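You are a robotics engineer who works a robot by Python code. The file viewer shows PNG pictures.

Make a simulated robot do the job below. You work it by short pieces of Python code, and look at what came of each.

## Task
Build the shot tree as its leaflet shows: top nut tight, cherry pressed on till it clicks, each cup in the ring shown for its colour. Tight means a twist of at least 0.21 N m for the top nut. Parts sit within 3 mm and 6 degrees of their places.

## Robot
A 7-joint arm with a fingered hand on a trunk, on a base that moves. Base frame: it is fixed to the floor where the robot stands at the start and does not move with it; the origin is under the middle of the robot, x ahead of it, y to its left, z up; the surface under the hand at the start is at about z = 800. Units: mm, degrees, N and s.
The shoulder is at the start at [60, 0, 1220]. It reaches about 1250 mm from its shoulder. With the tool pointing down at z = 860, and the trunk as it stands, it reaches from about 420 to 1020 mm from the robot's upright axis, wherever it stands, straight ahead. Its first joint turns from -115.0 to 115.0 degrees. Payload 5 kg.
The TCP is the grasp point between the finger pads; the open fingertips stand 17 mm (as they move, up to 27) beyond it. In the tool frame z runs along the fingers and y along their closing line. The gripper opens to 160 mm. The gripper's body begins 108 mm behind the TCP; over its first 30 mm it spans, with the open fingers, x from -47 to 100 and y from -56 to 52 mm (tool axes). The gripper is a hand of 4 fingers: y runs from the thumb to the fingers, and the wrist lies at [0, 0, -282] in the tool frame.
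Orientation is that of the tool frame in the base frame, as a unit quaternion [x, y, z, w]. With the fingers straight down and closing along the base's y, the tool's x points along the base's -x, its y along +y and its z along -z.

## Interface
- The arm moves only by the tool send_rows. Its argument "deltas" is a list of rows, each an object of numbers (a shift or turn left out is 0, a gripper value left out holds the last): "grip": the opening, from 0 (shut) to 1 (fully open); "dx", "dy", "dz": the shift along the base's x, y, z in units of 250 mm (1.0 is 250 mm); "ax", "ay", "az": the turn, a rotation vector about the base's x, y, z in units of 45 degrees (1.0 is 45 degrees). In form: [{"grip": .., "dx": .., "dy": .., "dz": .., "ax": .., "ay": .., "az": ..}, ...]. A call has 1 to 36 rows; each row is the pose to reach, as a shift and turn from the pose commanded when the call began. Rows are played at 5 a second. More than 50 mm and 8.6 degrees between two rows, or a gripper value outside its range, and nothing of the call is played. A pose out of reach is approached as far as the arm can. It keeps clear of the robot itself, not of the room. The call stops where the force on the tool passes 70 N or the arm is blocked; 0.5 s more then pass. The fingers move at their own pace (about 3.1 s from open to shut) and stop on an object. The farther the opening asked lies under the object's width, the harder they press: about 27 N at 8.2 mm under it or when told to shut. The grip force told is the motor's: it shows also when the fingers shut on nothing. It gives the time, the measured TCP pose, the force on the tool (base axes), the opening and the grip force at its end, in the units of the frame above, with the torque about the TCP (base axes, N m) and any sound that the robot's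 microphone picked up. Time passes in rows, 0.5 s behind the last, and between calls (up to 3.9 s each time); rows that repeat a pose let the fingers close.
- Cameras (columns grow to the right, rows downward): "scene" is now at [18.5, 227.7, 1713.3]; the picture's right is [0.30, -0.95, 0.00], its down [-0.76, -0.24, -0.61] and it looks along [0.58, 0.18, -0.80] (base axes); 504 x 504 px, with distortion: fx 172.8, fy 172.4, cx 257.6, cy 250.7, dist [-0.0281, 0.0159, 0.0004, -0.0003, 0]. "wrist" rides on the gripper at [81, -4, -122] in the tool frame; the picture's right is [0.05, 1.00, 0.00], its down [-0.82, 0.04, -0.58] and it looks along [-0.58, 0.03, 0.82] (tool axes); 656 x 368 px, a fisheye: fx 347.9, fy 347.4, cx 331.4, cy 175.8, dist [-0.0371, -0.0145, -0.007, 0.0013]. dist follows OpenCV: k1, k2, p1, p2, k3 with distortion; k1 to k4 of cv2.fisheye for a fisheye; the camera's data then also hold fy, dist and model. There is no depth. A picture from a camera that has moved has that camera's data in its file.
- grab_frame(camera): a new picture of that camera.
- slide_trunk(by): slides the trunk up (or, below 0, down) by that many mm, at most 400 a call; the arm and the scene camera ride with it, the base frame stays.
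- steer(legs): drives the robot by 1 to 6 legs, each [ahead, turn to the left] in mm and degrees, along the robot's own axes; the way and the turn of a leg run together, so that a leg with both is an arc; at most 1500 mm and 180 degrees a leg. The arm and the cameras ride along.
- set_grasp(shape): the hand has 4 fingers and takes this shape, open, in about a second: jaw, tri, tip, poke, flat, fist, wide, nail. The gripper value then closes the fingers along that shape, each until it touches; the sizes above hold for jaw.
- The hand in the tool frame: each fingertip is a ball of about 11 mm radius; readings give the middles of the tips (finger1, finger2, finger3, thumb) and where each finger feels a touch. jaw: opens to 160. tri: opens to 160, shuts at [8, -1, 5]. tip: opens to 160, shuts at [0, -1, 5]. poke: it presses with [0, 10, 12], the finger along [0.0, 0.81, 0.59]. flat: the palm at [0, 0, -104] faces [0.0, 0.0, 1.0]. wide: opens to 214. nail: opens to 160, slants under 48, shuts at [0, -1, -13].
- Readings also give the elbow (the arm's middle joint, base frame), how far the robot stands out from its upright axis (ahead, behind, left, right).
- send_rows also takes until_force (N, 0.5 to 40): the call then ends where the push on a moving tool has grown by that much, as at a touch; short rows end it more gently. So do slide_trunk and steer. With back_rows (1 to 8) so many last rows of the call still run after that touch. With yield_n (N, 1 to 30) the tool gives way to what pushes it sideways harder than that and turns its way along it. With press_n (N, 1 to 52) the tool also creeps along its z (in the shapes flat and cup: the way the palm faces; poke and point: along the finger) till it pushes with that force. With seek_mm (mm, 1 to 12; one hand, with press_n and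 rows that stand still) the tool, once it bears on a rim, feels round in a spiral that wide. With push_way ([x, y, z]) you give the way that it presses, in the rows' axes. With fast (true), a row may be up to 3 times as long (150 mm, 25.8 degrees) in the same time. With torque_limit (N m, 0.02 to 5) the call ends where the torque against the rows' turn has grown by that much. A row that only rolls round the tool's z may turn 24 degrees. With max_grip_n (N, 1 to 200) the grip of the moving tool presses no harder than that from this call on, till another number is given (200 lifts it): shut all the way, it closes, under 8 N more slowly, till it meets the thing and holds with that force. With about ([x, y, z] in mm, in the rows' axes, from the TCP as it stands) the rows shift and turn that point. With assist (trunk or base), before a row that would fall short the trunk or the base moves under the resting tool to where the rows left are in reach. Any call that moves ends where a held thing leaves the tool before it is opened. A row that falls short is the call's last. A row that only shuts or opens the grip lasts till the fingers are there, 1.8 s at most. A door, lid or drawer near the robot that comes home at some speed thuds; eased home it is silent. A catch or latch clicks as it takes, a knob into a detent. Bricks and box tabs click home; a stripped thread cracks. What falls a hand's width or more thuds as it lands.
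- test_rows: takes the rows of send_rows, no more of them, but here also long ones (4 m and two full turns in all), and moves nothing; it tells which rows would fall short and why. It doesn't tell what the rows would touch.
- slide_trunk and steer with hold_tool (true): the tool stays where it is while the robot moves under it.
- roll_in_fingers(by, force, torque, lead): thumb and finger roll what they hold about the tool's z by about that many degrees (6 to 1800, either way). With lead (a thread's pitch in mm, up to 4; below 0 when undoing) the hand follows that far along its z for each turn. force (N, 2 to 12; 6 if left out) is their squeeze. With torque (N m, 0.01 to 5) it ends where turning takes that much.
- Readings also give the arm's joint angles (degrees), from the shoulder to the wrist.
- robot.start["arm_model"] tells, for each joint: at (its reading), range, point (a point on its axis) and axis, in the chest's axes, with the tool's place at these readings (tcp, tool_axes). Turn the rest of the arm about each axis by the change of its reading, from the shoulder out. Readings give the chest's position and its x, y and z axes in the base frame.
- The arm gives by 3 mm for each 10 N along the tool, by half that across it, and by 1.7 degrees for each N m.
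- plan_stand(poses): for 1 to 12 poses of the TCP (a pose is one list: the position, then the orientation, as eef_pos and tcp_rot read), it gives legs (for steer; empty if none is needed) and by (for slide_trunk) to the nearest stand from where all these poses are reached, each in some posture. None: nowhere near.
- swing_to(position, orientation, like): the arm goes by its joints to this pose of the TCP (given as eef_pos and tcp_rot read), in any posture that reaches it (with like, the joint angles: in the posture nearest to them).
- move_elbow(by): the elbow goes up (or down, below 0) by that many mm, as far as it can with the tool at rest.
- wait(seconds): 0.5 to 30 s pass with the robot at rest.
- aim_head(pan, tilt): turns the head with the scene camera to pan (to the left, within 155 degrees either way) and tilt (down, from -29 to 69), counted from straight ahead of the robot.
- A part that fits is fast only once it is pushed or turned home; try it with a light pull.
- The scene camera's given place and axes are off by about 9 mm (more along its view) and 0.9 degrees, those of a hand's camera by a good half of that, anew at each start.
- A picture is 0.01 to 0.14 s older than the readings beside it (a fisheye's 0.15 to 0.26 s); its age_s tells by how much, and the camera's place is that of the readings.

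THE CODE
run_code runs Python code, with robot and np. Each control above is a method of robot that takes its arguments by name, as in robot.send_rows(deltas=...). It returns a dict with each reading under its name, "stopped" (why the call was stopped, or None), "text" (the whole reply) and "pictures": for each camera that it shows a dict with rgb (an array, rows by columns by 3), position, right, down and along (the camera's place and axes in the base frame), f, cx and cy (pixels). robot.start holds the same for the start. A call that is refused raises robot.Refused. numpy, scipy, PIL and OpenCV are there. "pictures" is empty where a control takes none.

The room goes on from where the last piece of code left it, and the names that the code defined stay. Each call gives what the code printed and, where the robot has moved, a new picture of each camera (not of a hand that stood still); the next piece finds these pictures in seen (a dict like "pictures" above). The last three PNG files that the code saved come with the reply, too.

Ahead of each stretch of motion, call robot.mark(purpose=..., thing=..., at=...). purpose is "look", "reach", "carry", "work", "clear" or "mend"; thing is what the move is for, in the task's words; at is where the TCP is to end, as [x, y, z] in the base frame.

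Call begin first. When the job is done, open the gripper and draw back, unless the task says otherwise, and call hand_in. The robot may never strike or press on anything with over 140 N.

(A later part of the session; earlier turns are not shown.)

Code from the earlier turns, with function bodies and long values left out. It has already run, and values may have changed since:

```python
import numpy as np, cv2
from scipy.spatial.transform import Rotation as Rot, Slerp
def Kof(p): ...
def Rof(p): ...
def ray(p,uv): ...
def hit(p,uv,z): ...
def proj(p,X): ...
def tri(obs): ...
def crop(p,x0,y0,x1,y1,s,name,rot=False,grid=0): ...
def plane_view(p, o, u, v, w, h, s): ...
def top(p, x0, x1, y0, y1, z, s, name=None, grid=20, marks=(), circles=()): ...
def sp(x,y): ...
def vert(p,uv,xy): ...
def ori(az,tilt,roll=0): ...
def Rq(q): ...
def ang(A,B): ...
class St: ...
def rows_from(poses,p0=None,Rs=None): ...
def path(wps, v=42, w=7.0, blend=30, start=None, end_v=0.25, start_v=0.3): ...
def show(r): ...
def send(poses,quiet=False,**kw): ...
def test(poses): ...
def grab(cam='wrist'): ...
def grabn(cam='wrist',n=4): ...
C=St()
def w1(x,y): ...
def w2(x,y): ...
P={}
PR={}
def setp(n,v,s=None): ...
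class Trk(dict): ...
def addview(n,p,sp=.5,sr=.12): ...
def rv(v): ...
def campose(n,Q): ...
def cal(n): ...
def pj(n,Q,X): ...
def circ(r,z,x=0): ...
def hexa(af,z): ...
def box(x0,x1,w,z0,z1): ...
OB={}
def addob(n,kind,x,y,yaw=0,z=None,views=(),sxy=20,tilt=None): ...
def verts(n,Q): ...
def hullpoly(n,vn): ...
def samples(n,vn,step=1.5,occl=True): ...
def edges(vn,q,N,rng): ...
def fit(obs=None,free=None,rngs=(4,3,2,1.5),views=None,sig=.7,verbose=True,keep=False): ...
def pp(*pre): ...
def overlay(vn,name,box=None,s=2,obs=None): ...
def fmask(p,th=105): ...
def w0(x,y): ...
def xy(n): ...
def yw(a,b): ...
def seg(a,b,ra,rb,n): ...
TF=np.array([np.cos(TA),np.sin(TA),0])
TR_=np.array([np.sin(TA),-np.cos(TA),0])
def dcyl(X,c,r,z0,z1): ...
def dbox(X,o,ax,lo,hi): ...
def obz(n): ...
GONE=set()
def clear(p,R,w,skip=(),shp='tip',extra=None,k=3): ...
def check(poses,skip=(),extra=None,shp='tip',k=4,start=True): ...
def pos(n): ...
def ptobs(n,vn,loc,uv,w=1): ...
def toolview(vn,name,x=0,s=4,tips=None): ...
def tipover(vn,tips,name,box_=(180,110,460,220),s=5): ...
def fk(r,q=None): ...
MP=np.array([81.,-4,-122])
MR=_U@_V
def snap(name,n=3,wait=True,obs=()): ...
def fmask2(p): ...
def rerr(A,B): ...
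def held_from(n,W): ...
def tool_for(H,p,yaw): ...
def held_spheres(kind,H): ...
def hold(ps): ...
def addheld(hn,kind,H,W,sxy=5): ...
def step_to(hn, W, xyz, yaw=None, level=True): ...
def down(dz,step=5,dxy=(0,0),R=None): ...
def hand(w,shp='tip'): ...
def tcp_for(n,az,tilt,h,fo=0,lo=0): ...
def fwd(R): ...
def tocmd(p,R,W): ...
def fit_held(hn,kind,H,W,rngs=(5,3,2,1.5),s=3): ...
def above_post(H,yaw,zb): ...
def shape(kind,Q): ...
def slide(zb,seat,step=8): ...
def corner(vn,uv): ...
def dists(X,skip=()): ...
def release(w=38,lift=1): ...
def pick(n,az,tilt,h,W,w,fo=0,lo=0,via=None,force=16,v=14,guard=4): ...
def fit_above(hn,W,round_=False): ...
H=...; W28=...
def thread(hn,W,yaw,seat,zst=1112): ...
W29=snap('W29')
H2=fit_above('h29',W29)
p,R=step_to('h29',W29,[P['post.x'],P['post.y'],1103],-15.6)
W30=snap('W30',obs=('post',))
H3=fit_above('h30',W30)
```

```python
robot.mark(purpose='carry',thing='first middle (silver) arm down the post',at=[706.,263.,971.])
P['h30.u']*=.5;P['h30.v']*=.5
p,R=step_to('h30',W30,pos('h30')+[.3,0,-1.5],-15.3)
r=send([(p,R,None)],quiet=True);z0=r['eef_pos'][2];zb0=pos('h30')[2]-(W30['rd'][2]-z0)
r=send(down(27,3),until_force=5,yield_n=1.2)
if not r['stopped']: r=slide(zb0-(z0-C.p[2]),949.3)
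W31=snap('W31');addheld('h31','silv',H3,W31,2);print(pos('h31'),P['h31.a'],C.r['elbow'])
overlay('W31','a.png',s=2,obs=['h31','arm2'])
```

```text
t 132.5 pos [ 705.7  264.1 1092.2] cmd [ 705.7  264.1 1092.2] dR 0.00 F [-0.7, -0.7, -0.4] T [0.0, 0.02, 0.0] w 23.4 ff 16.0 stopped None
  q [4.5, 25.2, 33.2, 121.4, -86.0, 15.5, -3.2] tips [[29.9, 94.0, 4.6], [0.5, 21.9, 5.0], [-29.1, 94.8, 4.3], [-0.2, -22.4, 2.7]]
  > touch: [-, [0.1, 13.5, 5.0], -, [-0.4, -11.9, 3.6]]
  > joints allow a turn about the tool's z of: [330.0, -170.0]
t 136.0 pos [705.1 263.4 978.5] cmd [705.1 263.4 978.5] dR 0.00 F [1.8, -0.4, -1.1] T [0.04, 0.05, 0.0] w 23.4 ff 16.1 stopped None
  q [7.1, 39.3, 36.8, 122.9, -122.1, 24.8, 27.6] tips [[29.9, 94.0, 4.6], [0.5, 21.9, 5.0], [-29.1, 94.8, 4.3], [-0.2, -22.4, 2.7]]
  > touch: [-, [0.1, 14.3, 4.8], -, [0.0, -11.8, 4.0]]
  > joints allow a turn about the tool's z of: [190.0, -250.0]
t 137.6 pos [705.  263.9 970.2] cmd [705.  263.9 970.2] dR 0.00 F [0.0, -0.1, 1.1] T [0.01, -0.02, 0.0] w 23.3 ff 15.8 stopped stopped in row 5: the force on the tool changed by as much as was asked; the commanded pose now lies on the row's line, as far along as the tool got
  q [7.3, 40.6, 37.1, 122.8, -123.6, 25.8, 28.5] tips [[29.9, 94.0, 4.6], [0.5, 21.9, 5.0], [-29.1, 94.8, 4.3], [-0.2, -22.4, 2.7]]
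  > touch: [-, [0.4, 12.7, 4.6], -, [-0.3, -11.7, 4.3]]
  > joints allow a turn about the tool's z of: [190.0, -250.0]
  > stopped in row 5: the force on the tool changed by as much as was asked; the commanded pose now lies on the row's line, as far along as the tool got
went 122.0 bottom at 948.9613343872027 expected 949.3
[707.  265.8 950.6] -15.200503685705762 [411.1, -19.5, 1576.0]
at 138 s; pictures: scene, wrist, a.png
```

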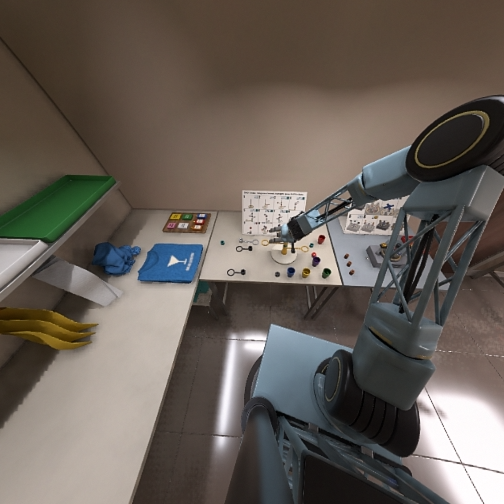

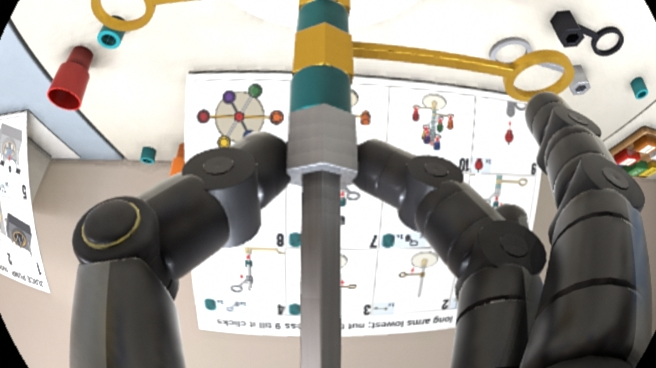

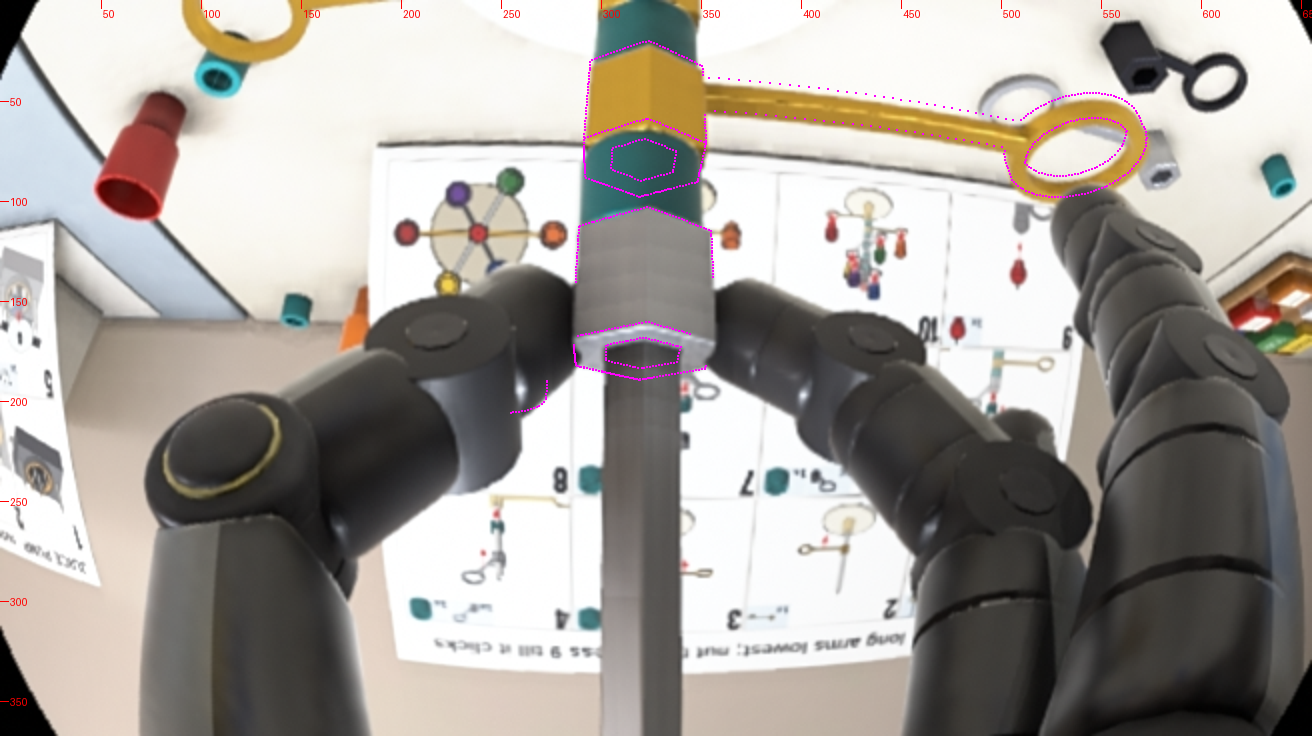

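```python
GONE.discard('arm3');setp('arm3.z',949.5,1)
for n in('h28','h29','h30','h31'): OB[n]['views']=[]
top(cal('W20'),350,1000,550,1150,803,1.6,'a.png',50,marks=[pos('sp5')])
for az in (12,72):
    p,R=tcp_for('sB',az,30,17.5 if az==72 else 21);print('sB',az,clear(p,R,35,skip=('sB','sp5','table'),shp='grip',k=4),clear(p,R,35,skip=('sB','sp5','table')))
for az in range(-60,80,15):
    p,R=tcp_for('sp5',az,30,16.8);print('sp5',az,clear(p,R,36,skip=('sp5','table'),shp='grip'))
```

```text
sB 12 [(32.7, 'bA', 'th_1'), (52.3, 'leaflet', 'th_0'), (86.9, 'arm2', 'th_2'), (95.3, 'shirt', 'idle30')] [(32.7, 'bA', 'th_1'), (52.3, 'leaflet', 'th_0'), (86.9, 'arm2', 'th_2')]
sB 72 [(-2.2, 'bA', 'gidle30'), (11.2, 'arm2', 'cam'), (26.2, 'leaflet', 'th_0'), (91.3, 'post', 'cam')] [(11.2, 'arm2', 'cam'), (11.4, 'bA', 'f2_0'), (26.2, 'leaflet', 'th_0')]
sp5 -60 [(34.9, 'shirt', 'cam'), (49.9, 'tray', 'idle30'), (78.4, 'bA', 'th_0')]
sp5 -45 [(20.1, 'shirt', 'gidle30'), (31.9, 'tray', 'idle30'), (71.7, 'bA', 'th_0')]
sp5 -30 [(1.8, 'shirt', 'gidle30'), (24.0, 'tray', 'idle30'), (66.3, 'bA', 'th_0')]
sp5 -15 [(-14.1, 'shirt', 'idle30'), (27.6, 'tray', 'idle-30'), (60.9, 'bA', 'th_0')]
sp5 0 [(-22.4, 'shirt', 'idle30'), (35.2, 'tray', 'idle-30'), (55.7, 'bA', 'th_1')]
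sp5 15 [(-22.4, 'shirt', 'idle30'), (53.3, 'bA', 'th_1'), (61.4, 'tray', 'gidle-30')]
sp5 30 [(-14.6, 'shirt', 'idle30'), (53.4, 'sB', 'th_1'), (55.1, 'bA', 'th_1')]
sp5 45 [(-3.2, 'shirt', 'gidle-30'), (47.7, 'sB', 'th_1'), (61.2, 'bA', 'th_1')]
sp5 60 [(5.8, 'shirt', 'gidle-30'), (48.3, 'sB', 'th_1'), (61.2, 'bA', 'cam')]
sp5 75 [(23.9, 'shirt', 'gidle-30'), (55.8, 'sB', 'th_1'), (57.5, 'bA', 'cam')]
at 138 s; pictures: a.png
```

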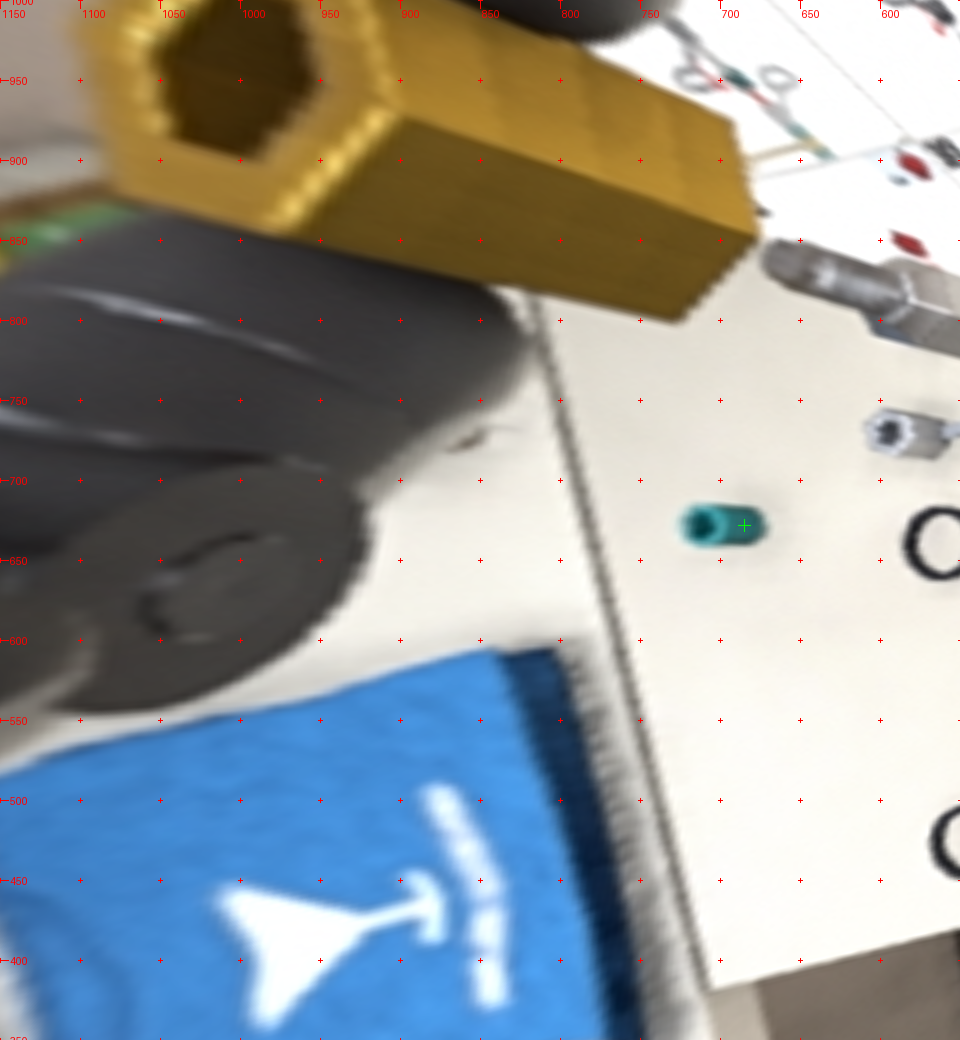

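```python
_d1=dists
def dists(X,skip=()):
    D=_d1(X,skip);tz=P['tab.z']
    D['shirt']=dbox(X,np.array([598,798,tz]),[-TR_,-TF,[0,0,1]],[0,0,0],[400,300,30])
    D['tray']=dbox(X,np.array([715,845,tz]),[-TR_,TF,[0,0,1]],[0,0,0],[350,250,50])
    return D
def goto_pre(n,az,tilt,h,w,wps,pre,thing,lastthing,back=70,up=15,fo=0,lo=0,run=True,obs=(),name=None):
    pg,Rg=tcp_for(n,az,tilt,h,fo,lo);rel=release();f=fwd(C.R);p0=C.p.copy();b=p0-f*back+[0,0,up]
    pa=path([(b,C.R,38)]+[(np.array(p,float),ori(*o),w) for p,o in wps]+[(pg+pre,Rg,w)],start=rel[-1],blend=60,v=42)
    check(rel+pa,k=5);check(pa[2:],k=5,start=False);test(rel+pa);check(path([(pg,Rg,w)],start=pa[-1],v=14),start=False)
    if not run: return
    robot.mark(purpose='clear',thing=lastthing,at=[float(x) for x in b]);send(rel,quiet=True)
    robot.mark(purpose='reach',thing=thing,at=[float(x) for x in pg]);send(pa)
    W=snap(name,obs=(n,)+tuple(obs))
    fit(rngs=(4,3,2,1.5),views=[name]);pp(name,n);print('bias',W['tcp']-W['cmd'],rerr(W['R'],W['cmdR']),C.r['elbow'])
    overlay(name,'a.png',s=2);return W
W32=goto_pre('sp5',5,30,16.8,38,[([620,520,960],(8,30))],-ori(5,30)[:,2]*50,'third spacer','first middle (silver) arm',name='W32')
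```

```text
rows 18 clear [(-1.1, 'arm3', 'f2_0', 0), (5.7, 'post', 'f2_0', 0), (9.6, 's2', 'f2_0', 0), (21.1, 'shirt', 'idle30', 17), (27.4, 'arm2', 'f2_0', 0)]
rows 14 clear [(21.1, 'shirt', 'idle30', 12), (36.4, 'arm3', 'th_0', 0), (36.6, 'sp5', 'f2_0', 12), (42.1, 'post', 'th_0', 0), (44.7, 's2', 'th_0', 0)]
every row is in reach
fingertips at the last pose, as now bent (base frame): [[612.0, 774.0, 847.0], [645.0, 704.0, 861.0], [664.0, 780.0, 876.0], [648.0, 661.0, 863.0]]
rows 6 clear [(4.9, 'table', 'f2_0', 4), (6.5, 'shirt', 'idle30', 2), (6.9, 'sp5', 'th_0', 4), (40.2, 'tray', 'idle-30', 4)]
t 143.6 pos [642.3 682.3 865.7] cmd [643.8 683.3 866.3] dR 0.16 F [1.0, 0.6, 0.0] T [-0.01, 0.02, 0.0] w 39.0 ff 0.0 stopped None
  q [-34.4, 68.6, 39.2, 75.8, -85.9, 53.4, 13.5] tips [[29.3, 124.1, -14.8], [-0.3, 30.2, 5.6], [-30.1, 125.6, -14.7], [-0.4, -31.8, 3.9]]
  > joints allow a turn about the tool's z of: [160.0, -180.0]
sp5/W32 0.30
W32.tx=-0.08(0.45) W32.rx=-0.01(0.10) W32.ty=0.03(0.38) W32.ry=-0.01(0.11) W32.tz=0.19(0.47) W32.rz=-0.00(0.12)
sp5.x=670.55(0.70) sp5.y=685.09(0.62)
bias [-0.5  0.2 -0.2] [-0. -0.  0.] [437.1, 289.4, 1370.2]
at 144 s; pictures: scene, wrist, a.png
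```

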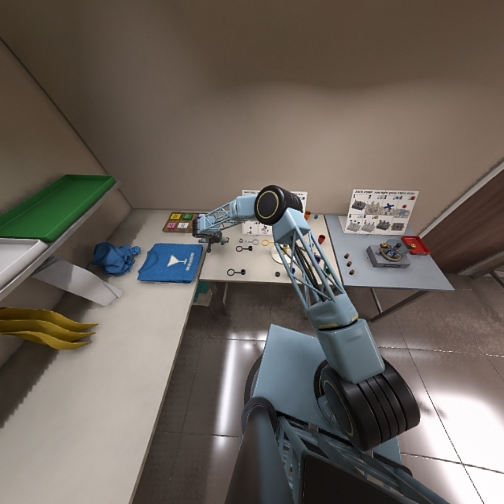

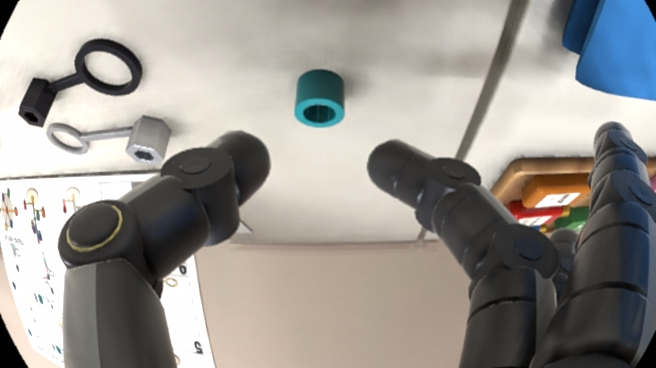

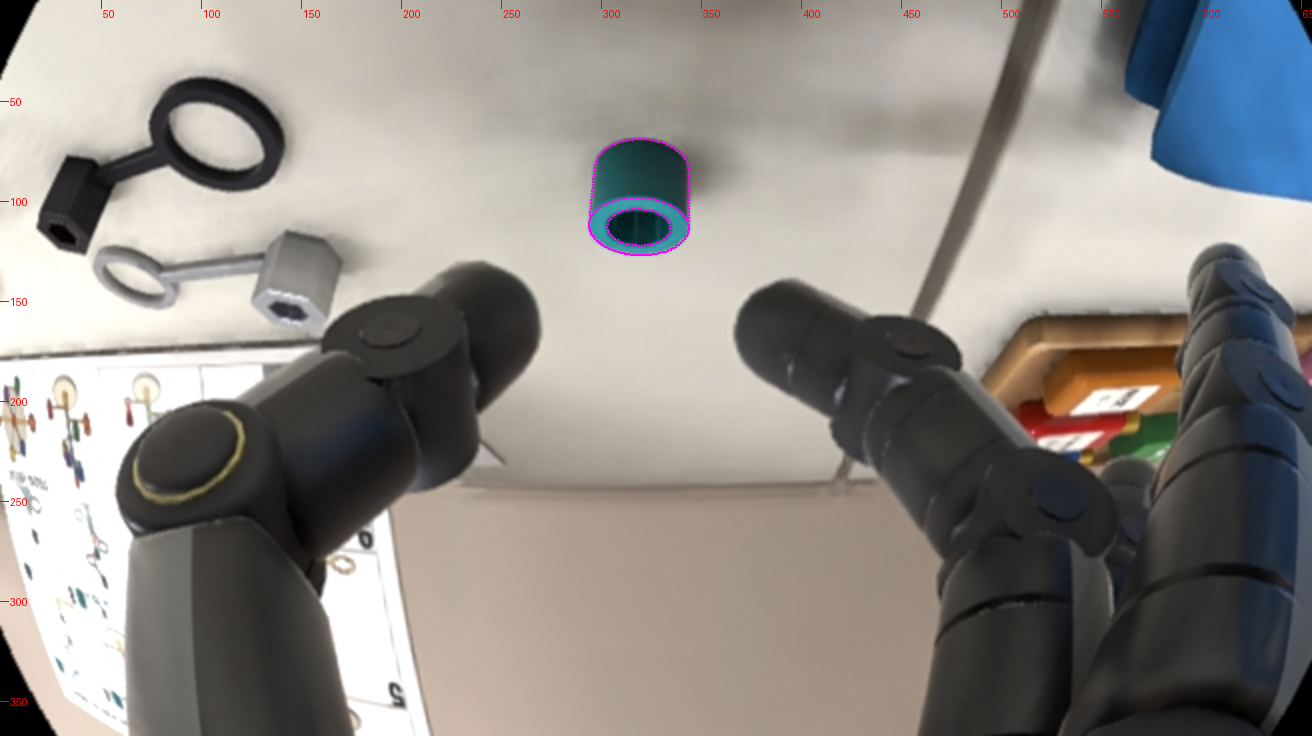

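```python
def carry_above(n,kind,yaw,wps,thing,zend,name,zb=1127,lift=(0,0,60),appr=(0,0,0),Hh=None):
    W=snap(name+'g',wait=False,n=1);H=held_from(n,W);print('H',H[0]);H=(H[0]*[1,0,1],H[1]);GONE.add(n)
    pt_,Rt_=above_post(H,yaw,zb);p0=C.p.copy();sl=Slerp([0,1],Rot.from_matrix([C.R,Rt_]))
    pa=path([(p0+lift,C.R,22)]+[(np.array(p,float),sl([u]).as_matrix()[0],22) for p,u in wps]+[(pt_+[0,0,34]+appr,Rt_,22),(pt_+[0,0,12],Rt_,22)],blend=50,v=42,end_v=.3)
    pa+=[(pt_+[0,0,z],Rt_,22) for z in(6,2,0)]
    check(pa,extra=held_spheres(kind,H),shp='grip',k=7)
    assert C.r['finger_force']>4
    robot.mark(purpose='carry',thing=thing,at=[float(pt_[0]),float(pt_[1]),float(zend)])
    r=send(hold(pa));C.g=22
    W=snap(name,obs=('post',));hn='h'+name[1:];addheld(hn,kind,H,W,3)
    if kind=='sp': PR[hn+'.u']=(0,2);PR[hn+'.v']=(0,2)
    H=fit_above(hn,W,kind=='sp');print('H',H[0],'bias',W['tcp']-W['cmd'])
    overlay(name,'a.png',(20,0,656,260),2) if kind!='sp' else overlay(name,'a.png',(230,0,410,220),5)
    return W,H
def campose_now(W):
    p=grab();R=Rof(p)@MR.T;return p['position']-R@MP,R
def thread(hn,W,yaw,seat,zst=1113):
    p,R=step_to(hn,W,[P['post.x'],P['post.y'],zst],yaw);dz=C.p[2]-p[2]
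    us=(.25,.65,1) if np.linalg.norm(p[:2]-C.p[:2])<3 else (.1,.35,.7,1)
    r=send([(np.r_[p[:2],C.p[2]-dz*u],R,None) for u in us],quiet=True)
    pt,Rt=campose_now(W);h=pt+Rt@W['R'].T@(pos(hn)-W['tcp']);e=pos('post')[:2]-h[:2];print('at stud',h,'err',e)
    zb=h[2]
    if np.linalg.norm(e)>.9:
        r=send([(C.p+np.r_[e*.8,-3],C.R,None),(C.p+np.r_[e*.8,-6],C.R,None)],quiet=True)
        pt,Rt=campose_now(W);h=pt+Rt@W['R'].T@(pos(hn)-W['tcp']);print('again',h,'err',pos('post')[:2]-h[:2]);zb=h[2]
    z0=r['eef_pos'][2];n=min(zb-1077,zb-seat-8)
    r=send(down(n,4),until_force=5,yield_n=1.2)
    zb=zb-(z0-C.p[2])
    if r['stopped']: print('stopped with bottom at',zb);return r
    return slide(zb,seat)
p,R=tcp_for('sp5',-1,30,16.8);check(path([(p+[-5,0,25],R,38),(p,R,38)],v=14))
if pick('sp5',-1,30,16.8,W32,38,via=np.array([-5,0,25])):
    W33,H=carry_above('sp5','sp',10,[([675,480,1130],.6)],'third spacer onto the post',992,'W33',appr=(-5,25,0))
```

```text
rows 7 clear [(4.9, 'table', 'f2_0', 6), (6.9, 'sp5', 'th_0', 5), (17.5, 'shirt', 'idle30', 6), (32.4, 'tray', 'idle-30', 6)]
t 146.7 pos [667.4 686.1 821.9] cmd [668.5 686.  823.2] dR 0.35 F [-0.2, -0.1, 0.2] T [-0.01, -0.04, 0.03] w 39.0 ff 0.0 stopped None
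  q [-36.3, 74.3, 37.9, 68.0, -85.3, 55.2, 15.2] tips [[29.3, 124.1, -14.8], [-0.3, 30.2, 5.6], [-30.1, 125.6, -14.7], [-0.4, -31.8, 3.9]]
  > joints allow a turn about the tool's z of: [160.0, -180.0]
t 148.5 pos [667.6 686.1 821.9] cmd [668.5 686.  823.2] dR 0.35 F [-0.9, -0.4, 0.3] T [0.03, -0.04, 0.0] w 20.6 ff 15.6 stopped None
  q [-36.3, 74.2, 37.9, 68.0, -85.3, 55.1, 15.3] tips [[29.5, 111.0, -3.9], [0.4, 18.5, 5.9], [-29.9, 109.9, -4.7], [-0.1, -21.5, 3.4]]
  > mean force: [-0.09, -0.1, -0.05]
  > touch: [-, [0.7, 12.3, 5.3], -, [-1.7, -11.8, 3.7]]
  > joints allow a turn about the tool's z of: [160.0, -180.0]
H [ 7.5 -1.4 19.8]
rows 20 clear [(-5.3, 'table', 'gidle30', 0), (2.1, 'post', 'held', 19), (19.3, 'shirt', 'idle30', 0), (32.4, 'tray', 'idle-30', 0), (61.8, 'bA', 'th_1', 0), (78.2, 'sB', 'th_1', 0), (117.5, 'bB', 'cam', 0)]
t 152.9 pos [ 702.3  263.6 1146.2] cmd [ 701.7  263.7 1145.9] dR 0.23 F [0.2, 0.4, -0.1] T [0.0, -0.03, 0.0] w 20.4 ff 16.1 stopped None
  q [19.6, 28.2, 56.1, 116.3, -68.5, 34.4, -17.1] tips [[30.3, 95.4, 3.8], [-0.3, 19.6, 6.0], [-29.8, 94.6, 4.0], [-0.1, -21.5, 3.4]]
  > touch: [-, [0.4, 11.9, 5.8], -, [-0.6, -12.3, 3.8]]
  > joints allow a turn about the tool's z of: [300.0, -160.0]
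h33/W33 0.38 post/W33 0.31
depth off pinch line 0.06993990007635074
W33.tx=-0.44(0.27) W33.rx=-0.00(0.12) W33.ty=-0.00(0.49) W33.ry=-0.07(0.10) W33.tz=0.08(0.47) W33.rz=-0.05(0.10)
h33.x=705.56(0.77) h33.y=263.80(0.20) h33.z=1126.12(0.63) h33.u=-0.06(0.54) h33.v=-0.01(0.42)
offset to post [0.9 1.1]
H [ 7.9 -0.1 18.6] bias [1.1 0.3 0.2]
at 153 s; pictures: scene, wrist, a.png
```

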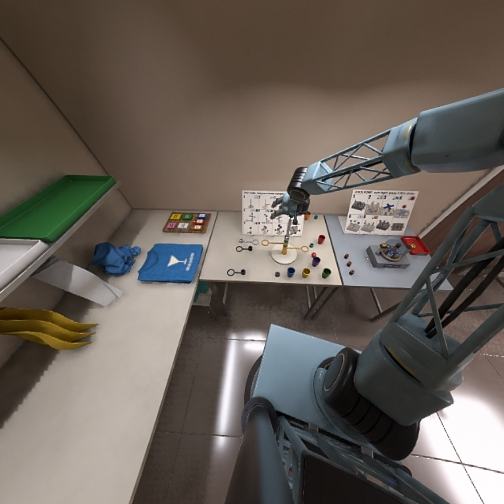

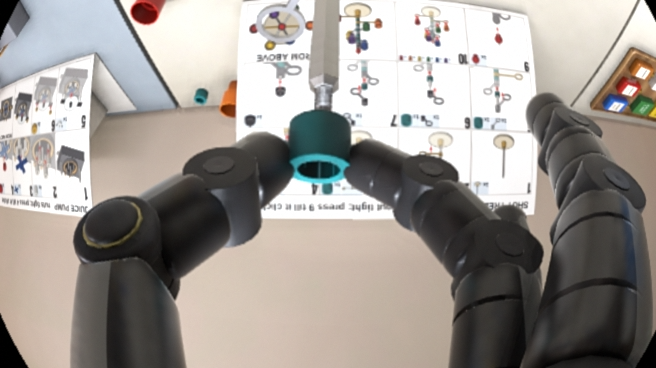

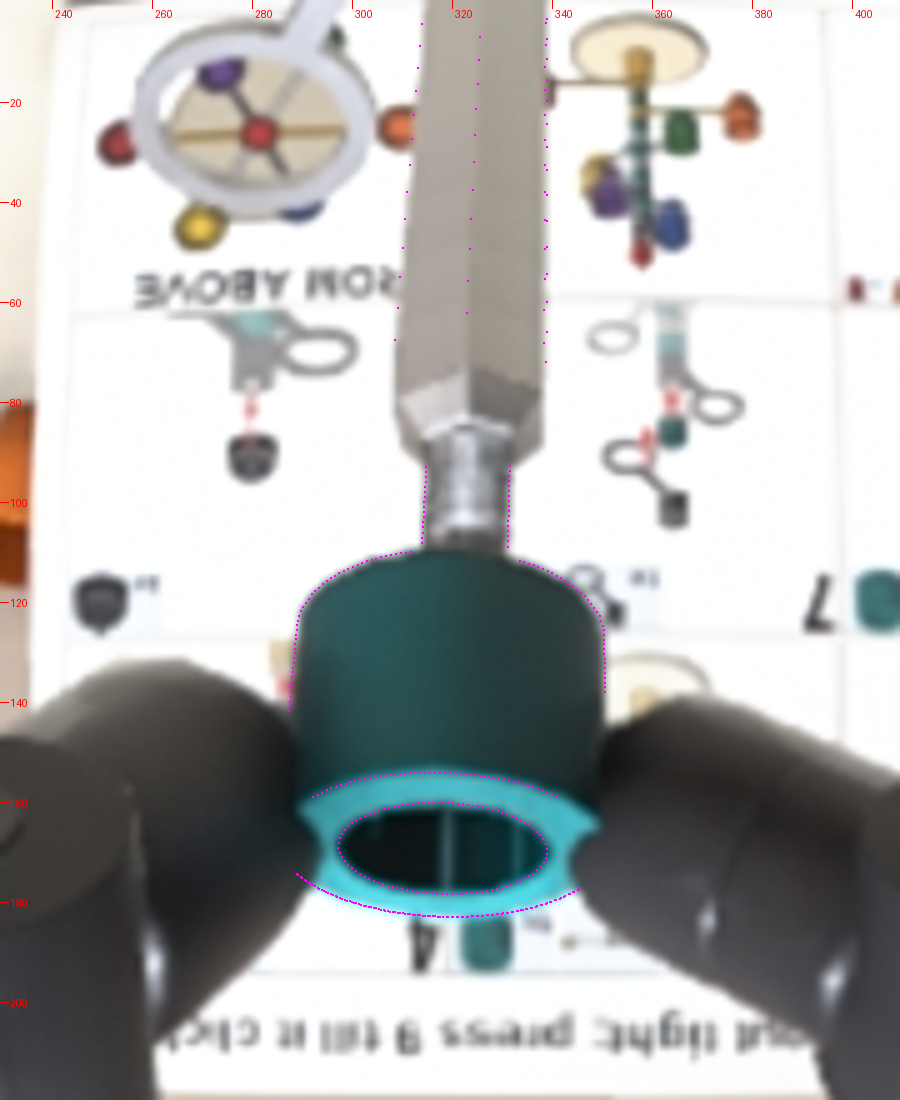

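```python
r=thread('h33',W33,None,949.5+24)
W34=snap('W34');addheld('h34','sp',H,W34,2);print(pos('h34'),C.r['elbow'])
overlay('W34','a.png',s=2,obs=['h34','arm3'])
```

```text
at stud [ 704.9  263.9 1112.6] err [1.6 1. ]
again [ 708.   263.7 1106.7] err [-1.5  1.2]
t 157.3 pos [ 704.4  265.1 1096.4] cmd [ 704.4  265.1 1096.4] dR 0.00 F [-0.2, 0.8, -1.2] T [0.01, 0.04, 0.03] w 20.3 ff 15.5 stopped None
  q [15.1, 31.4, 50.7, 117.8, -77.7, 32.2, -8.3] tips [[30.3, 95.4, 3.8], [-0.3, 19.6, 6.0], [-29.8, 94.6, 4.0], [-0.1, -21.5, 3.4]]
  > touch: [-, [0.6, 11.8, 4.1], -, [-1.3, -11.6, 3.4]]
  > joints allow a turn about the tool's z of: [310.0, -160.0]
t 160.1 pos [ 705.   264.1 1001. ] cmd [ 705.   264.1 1001. ] dR 0.00 F [-0.5, 0.8, 0.0] T [-0.02, -0.02, -0.02] w 20.3 ff 15.2 stopped None
  q [8.4, 38.9, 42.1, 119.6, -97.5, 30.4, 10.4] tips [[30.3, 95.4, 3.8], [-0.3, 19.6, 6.0], [-29.8, 94.6, 4.0], [-0.1, -21.5, 3.4]]
  > touch: [-, [1.0, 11.9, 5.0], -, [-1.3, -12.0, 3.8]]
  > joints allow a turn about the tool's z of: [170.0, -180.0]
t 161.6 pos [704.  264.7 992.4] cmd [704.  264.7 992.4] dR 0.00 F [-0.3, 0.0, 0.6] T [0.01, 0.0, 0.0] w 19.4 ff 16.4 stopped stopped in row 5: the force on the tool changed by as much as was asked; the commanded pose now lies on the row's line, as far along as the tool got
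  q [8.0, 39.6, 41.7, 119.6, -99.2, 30.6, 11.9] tips [[30.3, 95.4, 3.8], [-0.1, 18.0, 5.5], [-29.8, 94.6, 4.0], [0.6, -20.9, 3.2]]
  > touch: [-, [0.0, 11.5, 4.9], -, [0.2, -12.5, 4.1]]
  > joints allow a turn about the tool's z of: [170.0, -260.0]
  > stopped in row 5: the force on the tool changed by as much as was asked; the commanded pose now lies on the row's line, as far along as the tool got
went 104.00000000000011 bottom at 972.7532489729564 expected 973.5
[707.7 264.8 975.5] [403.6, -18.5, 1584.0]
at 162 s; pictures: scene, wrist, a.png
```

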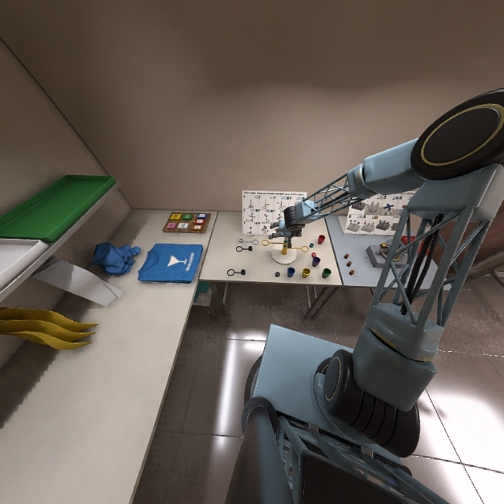

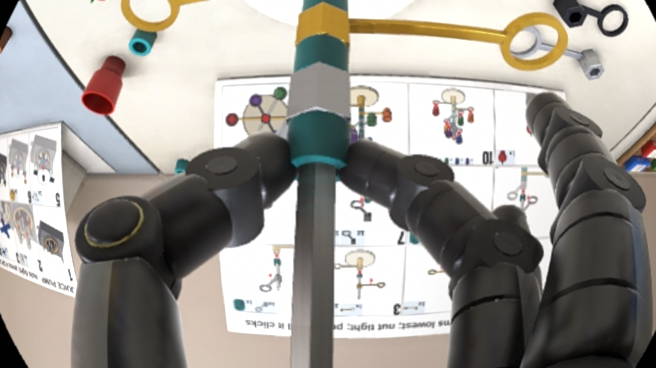

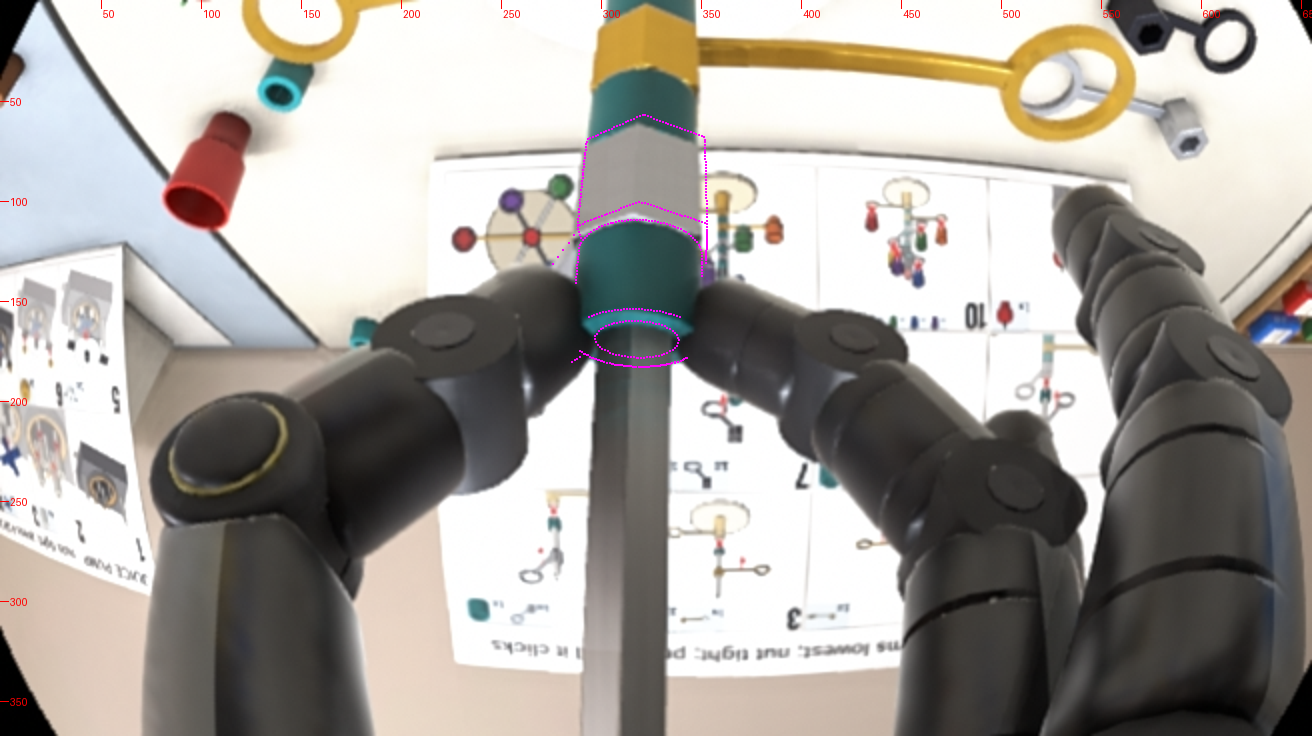

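```python
crop(W34,270,40,380,190,7,'b.png')
addob('s3','sp',P['post.x'],P['post.y'],z=(973.5,1))
for n in('h33','h34'): OB[n]['views']=[]
def thread(hn,W,yaw,seat,zst=1113):
    p,R=step_to(hn,W,[P['post.x'],P['post.y'],zst],yaw);dz=C.p[2]-p[2];want=p-W['cmd']
    us=(.25,.65,1) if np.linalg.norm(p[:2]-C.p[:2])<3 else (.1,.35,.7,1)
    r=send([(np.r_[p[:2],C.p[2]-dz*u],R,None) for u in us],quiet=True)
    pt,Rt=campose_now(W);e1=want-(pt-W['tcp']);e2=want-(np.array(r['eef_pos'])-W['rd']);print('short by',e1,e2);e=(e1+e2)/2
    zb=zst-e[2]
    if np.linalg.norm(e[:2])>1.6:
        r=send([(C.p+np.r_[e[:2]*.7,-3],C.R,None),(C.p+np.r_[e[:2]*.7,-6],C.R,None)],quiet=True);zb-=6
        print('corrected; short by',(want-(np.array(r['eef_pos'])-W['rd']))[:2])
    z0=r['eef_pos'][2];n=min(zb-1077,zb-seat-8)
    r=send(down(n,4),until_force=5,yield_n=1.2)
    zb=zb-(z0-C.p[2])
    if r['stopped']: print('stopped with bottom at',zb);return r
    return slide(zb,seat)
az=P['sB.a']+90
W35=goto_pre('sB',az,30,20.8,37,[([650,480,990],(12,30))],-ori(az,30)[:,2]*50,'second middle (silver) arm','third spacer',name='W35',obs=('bA',))
```

```text
rows 16 clear [(1.3, 's3', 'f2_0', 0), (6.3, 'post', 'f2_0', 0), (6.4, 'arm3', 'f2_0', 0), (29.3, 's2', 'f2_0', 0), (35.6, 'sB', 'f2_0', 15)]
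rows 12 clear [(35.6, 'sB', 'f2_0', 10), (37.5, 's3', 'th_0', 0), (42.0, 'post', 'th_0', 0), (43.6, 'arm3', 'th_0', 0), (47.5, 'bA', 'th_0', 10)]
every row is in reach
fingertips at the last pose, as now bent (base frame): [[655.0, 652.0, 852.0], [698.0, 582.0, 867.0], [706.0, 663.0, 882.0], [705.0, 544.0, 868.0]]
rows 6 clear [(5.0, 'sB', 'th_0', 4), (8.9, 'table', 'f2_0', 4), (32.6, 'bA', 'th_1', 4), (52.6, 'leaflet', 'th_0', 4)]
t 167.0 pos [699.1 566.  869.3] cmd [698.8 564.9 870.3] dR 0.21 F [0.6, 0.5, 0.6] T [0.02, -0.01, -0.01] w 37.9 ff 0.0 stopped None
  q [-20.5, 63.8, 40.3, 90.0, -94.8, 44.5, 10.9] tips [[30.2, 124.0, -15.5], [0.0, 29.4, 5.9], [-30.0, 124.0, -14.6], [0.0, -32.5, 4.0]]
  > joints allow a turn about the tool's z of: [160.0, -180.0]
sB/W35 0.31 bA/W35 0.30
W35.tx=0.22(0.36) W35.rx=0.04(0.09) W35.ty=-0.26(0.33) W35.ry=0.03(0.10) W35.tz=-0.07(0.38) W35.rz=0.02(0.09)
sB.x=726.04(0.53) sB.y=569.74(0.48) sB.a=-77.73(0.18)
bias [-0.8  0.4  0.3] [ 0.   0.  -0.1] [483.8, 187.2, 1410.3]
at 168 s; pictures: scene, wrist, b.png, a.png
```

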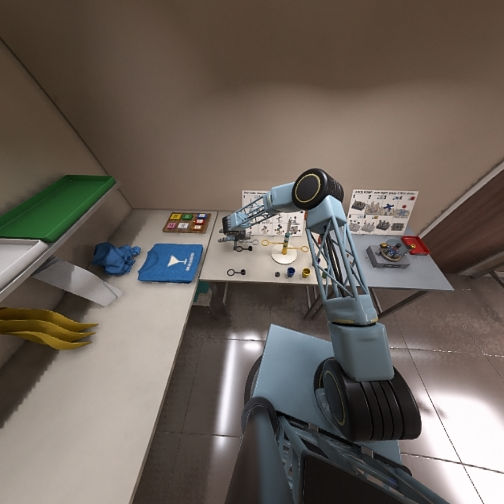

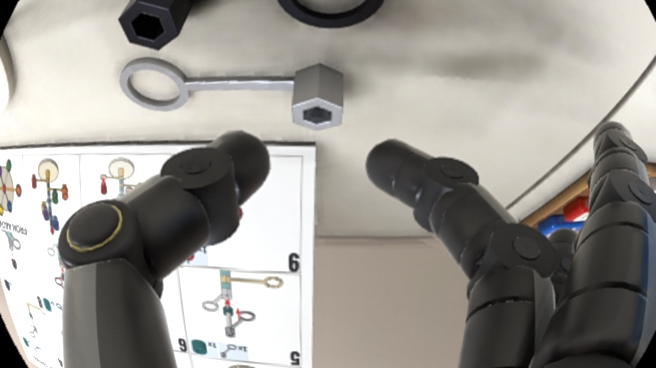

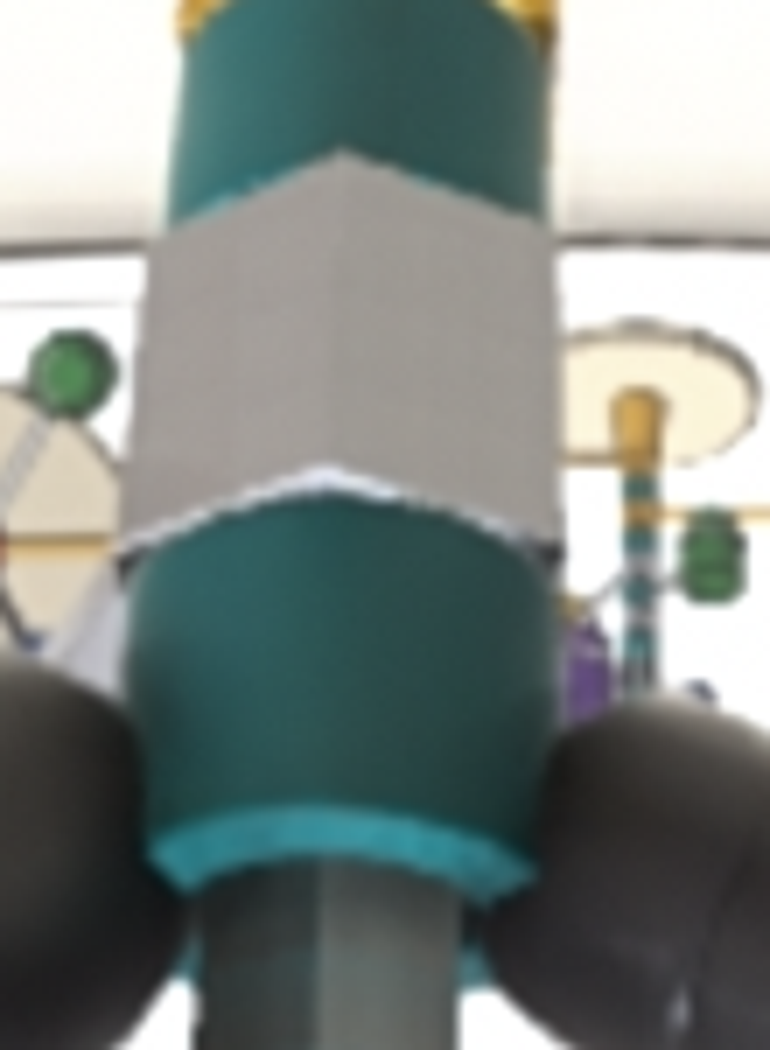

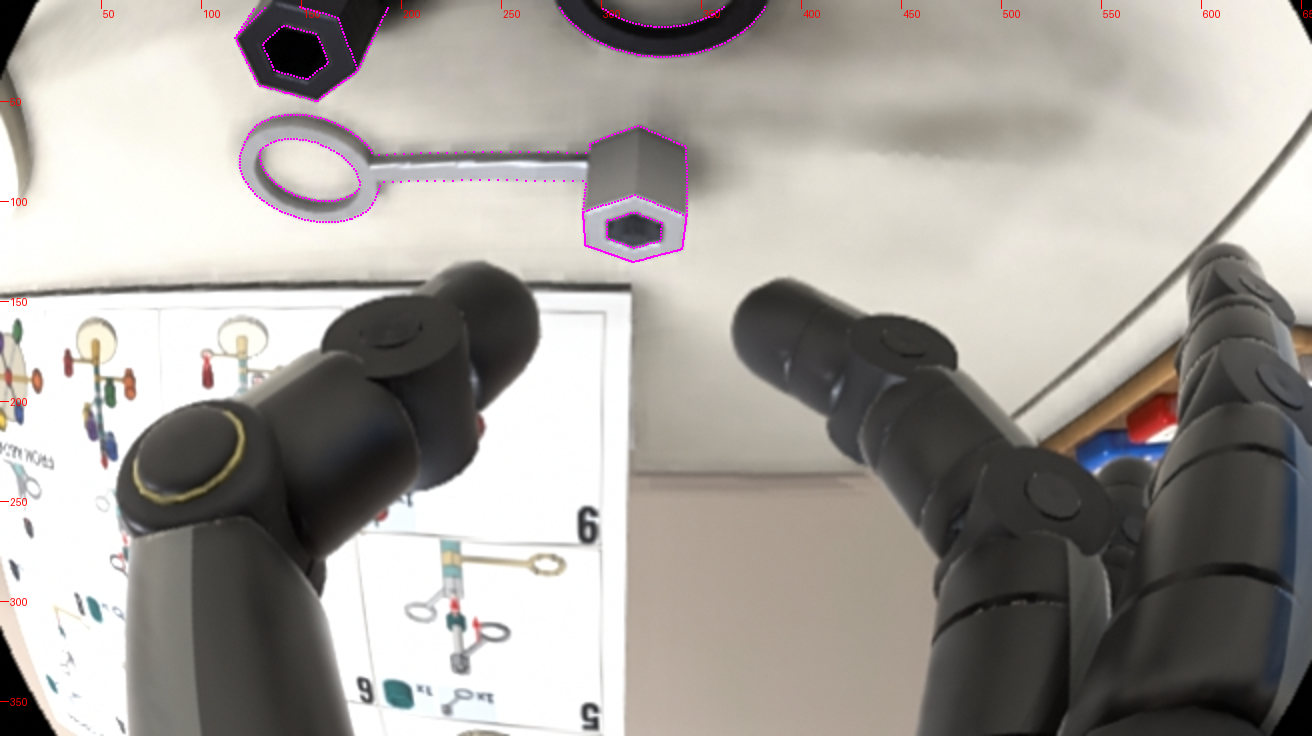

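```python
az=P['sB.a']+90;pg,Rg=tcp_for('sB',az,30,20.5);Rp=ori(az-117.9,30)
pa=path([(pg,Rg,37),(pg+[0,0,70],Rg,37),(np.array([700,440,1150.]),ori(az-70,30),37),(np.array([705,265,1185.]),Rp,37),(np.array([705,265,1015.]),Rp,37)])
rr=robot.test_rows(deltas=rows_from(pa[::-1][::1][::-1][:36]));print(len(pa),rr['text'])
if 'every row is in reach' in rr['text'] and pick('sB',az,30,20.5,W35,37):
    W36,H=carry_above('sB','silv',164.4,[([705,450,1150],.65)],'second middle (silver) arm onto the post',1018,'W36',lift=(-3,0,75),appr=(0,25,0))
    print(C.r['elbow'])
```

```text
27 every row is in reach
fingertips at the last pose, as now bent (base frame): [[834.0, 264.0, 1014.0], [732.0, 254.0, 1010.0], [820.0, 214.0, 1044.0], [674.0, 271.0, 1012.0]]
t 170.2 pos [724.  570.7 826.9] cmd [724.2 569.7 826.5] dR 0.22 F [0.5, -0.4, 0.0] T [0.03, 0.01, 0.03] w 37.9 ff 0.1 stopped None
  q [-21.3, 68.7, 38.8, 84.7, -96.6, 43.0, 9.7] tips [[30.2, 124.0, -15.5], [0.0, 29.4, 5.9], [-30.0, 124.0, -14.6], [0.0, -32.5, 4.0]]
  > joints allow a turn about the tool's z of: [180.0, -180.0]
t 171.7 pos [724.  570.7 826.7] cmd [724.2 569.7 826.5] dR 0.22 F [-0.3, -0.7, 0.7] T [-0.01, -0.02, 0.0] w 21.7 ff 16.3 stopped None
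  q [-21.3, 68.7, 38.8, 84.7, -96.6, 43.0, 9.7] tips [[29.7, 109.4, -3.8], [-0.5, 20.0, 6.3], [-30.0, 111.1, -4.6], [-0.3, -23.4, 4.0]]
  > mean force: [0.08, 0.11, 0.1]
  > touch: [-, [-0.2, 12.5, 6.2], -, [-0.5, -14.0, 4.0]]
  > joints allow a turn about the tool's z of: [180.0, -180.0]
H [10.3 -1.3 23.2]
rows 25 clear [(-2.2, 'table', 'gidle30', 0), (2.1, 'post', 'held', 24), (28.4, 'bA', 'held', 0), (30.1, 'arm2', 'held', 4), (38.5, 'leaflet', 'held', 0), (105.2, 'bB', 'cam', 0), (121.7, 's3', 'held', 8)]
t 177.3 pos [ 707.8  267.  1150.9] cmd [ 706.   266.9 1150.2] dR 0.21 F [-0.1, 0.0, -0.4] T [-0.02, 0.01, 0.03] w 21.3 ff 16.2 stopped None
  q [-9.4, 46.4, 36.6, 75.4, -40.9, 94.3, 66.1] tips [[29.6, 95.2, 3.8], [-0.5, 20.0, 6.3], [-30.2, 95.2, 4.2], [-0.3, -23.4, 4.0]]
  > touch: [-, [-0.3, 11.9, 6.6], -, [0.5, -13.8, 4.9]]
  > joints allow a turn about the tool's z of: [120.0, -250.0]
h36/W36 0.56 post/W36 0.43
W36.tx=0.26(0.28) W36.rx=-0.02(0.12) W36.ty=0.06(0.49) W36.ry=0.03(0.10) W36.tz=0.17(0.48) W36.rz=-0.02(0.11)
h36.x=706.63(0.35) h36.y=265.31(0.95) h36.a=163.69(0.53) h36.z=1127.60(0.70) h36.u=0.31(0.41) h36.v=0.43(0.31)
offset to post [-0.  -0.4]
H [ 9.8 -0.8 22.6] bias [1.7 1.1 1.9]
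[437.4, 89.4, 1538.8]
at 178 s; pictures: scene, wrist, a.png
```

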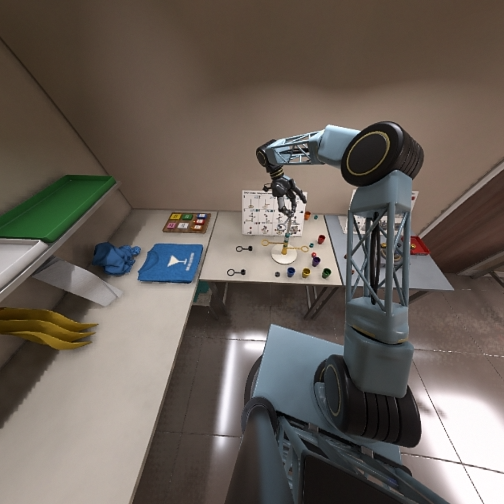

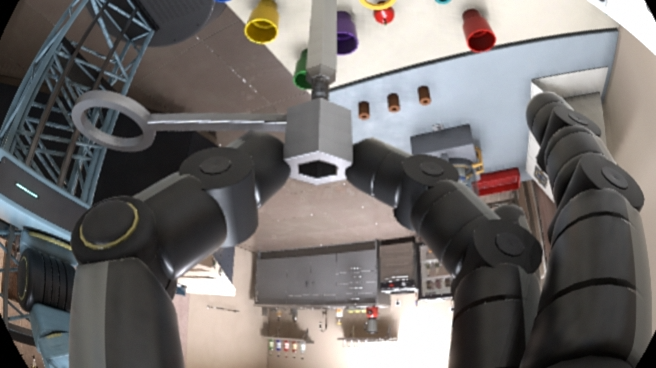

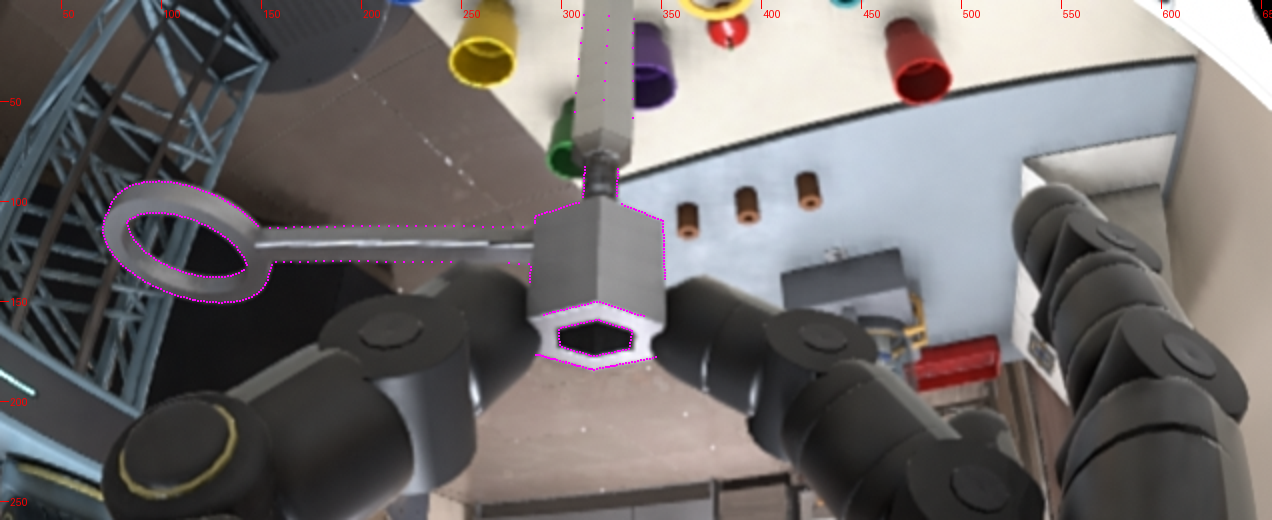

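```python
p,R=step_to('h36',W36,[P['post.x'],P['post.y'],993.5],164.4);print(clear(p,R,22,shp='grip',k=5),clear(p,R,38,k=5))
r=thread('h36',W36,164.4,993.5)
W37=snap('W37');addheld('h37','silv',H,W37,2);print(pos('h37'),P['h37.a'],C.r['elbow'])
overlay('W37','a.png',s=2,obs=['h37','arm3'])
```

```text
[(2.3, 'post', 'f2_0'), (8.5, 's3', 'f2_0'), (27.2, 'arm3', 'f2_0'), (51.7, 's2', 'f2_0'), (71.4, 'arm2', 'f2_0')] [(10.2, 'post', 'f2_0'), (13.1, 's3', 'f2_0'), (29.4, 'arm3', 'f2_0'), (53.3, 's2', 'f2_0'), (72.5, 'arm2', 'f2_0')]
short by [0.1 0.1 2.2] [1.4 0.2 0.7]
t 180.9 pos [ 707.1  266.3 1100.8] cmd [ 707.1  266.3 1100.8] dR 0.00 F [-0.5, -0.3, -0.6] T [0.0, 0.0, 0.0] w 21.3 ff 15.8 stopped None
  q [-10.3, 48.6, 34.9, 77.8, -42.1, 90.2, 67.6] tips [[29.6, 95.2, 3.8], [-0.5, 20.0, 6.3], [-30.2, 95.2, 4.2], [-0.3, -23.4, 4.0]]
  > touch: [-, [0.2, 13.2, 5.7], -, [-0.2, -12.8, 3.4]]
  > joints allow a turn about the tool's z of: [170.0, -250.0]
t 183.4 pos [ 706.6  267.  1026.7] cmd [ 706.6  267.  1026.7] dR 0.00 F [2.1, -1.2, -0.1] T [0.02, -0.07, -0.03] w 21.3 ff 16.0 stopped None
  q [-11.6, 52.7, 32.2, 79.6, -43.3, 84.6, 70.0] tips [[29.6, 95.2, 3.8], [-0.5, 20.0, 6.3], [-30.2, 95.2, 4.2], [-0.3, -23.4, 4.0]]
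  > touch: [-, [-0.1, 12.5, 6.2], -, [-0.2, -13.3, 3.9]]
  > joints allow a turn about the tool's z of: [170.0, -250.0]
t 184.9 pos [ 706.2  266.5 1016.6] cmd [ 706.2  266.5 1016.6] dR 0.00 F [0.2, -0.6, 0.9] T [-0.02, 0.0, 0.01] w 20.6 ff 15.9 stopped stopped in row 5: the force on the tool changed by as much as was asked; the commanded pose now lies on the row's line, as far along as the tool got
  q [-11.8, 53.3, 31.8, 79.6, -43.4, 83.9, 70.2] tips [[29.6, 95.2, 3.8], [0.1, 18.6, 5.0], [-30.2, 95.2, 4.2], [-0.2, -20.8, 3.8]]
  > touch: [-, [0.3, 12.7, 5.4], -, [-0.2, -12.8, 2.7]]
  > joints allow a turn about the tool's z of: [170.0, -250.0]
  > stopped in row 5: the force on the tool changed by as much as was asked; the commanded pose now lies on the row's line, as far along as the tool got
went 84.19999999999993 bottom at 992.4348463318928 expected 993.5
[706.3 265.2 993.3] 164.41467448877157 [469.8, 107.7, 1489.6]
at 185 s; pictures: scene, wrist, a.png
```

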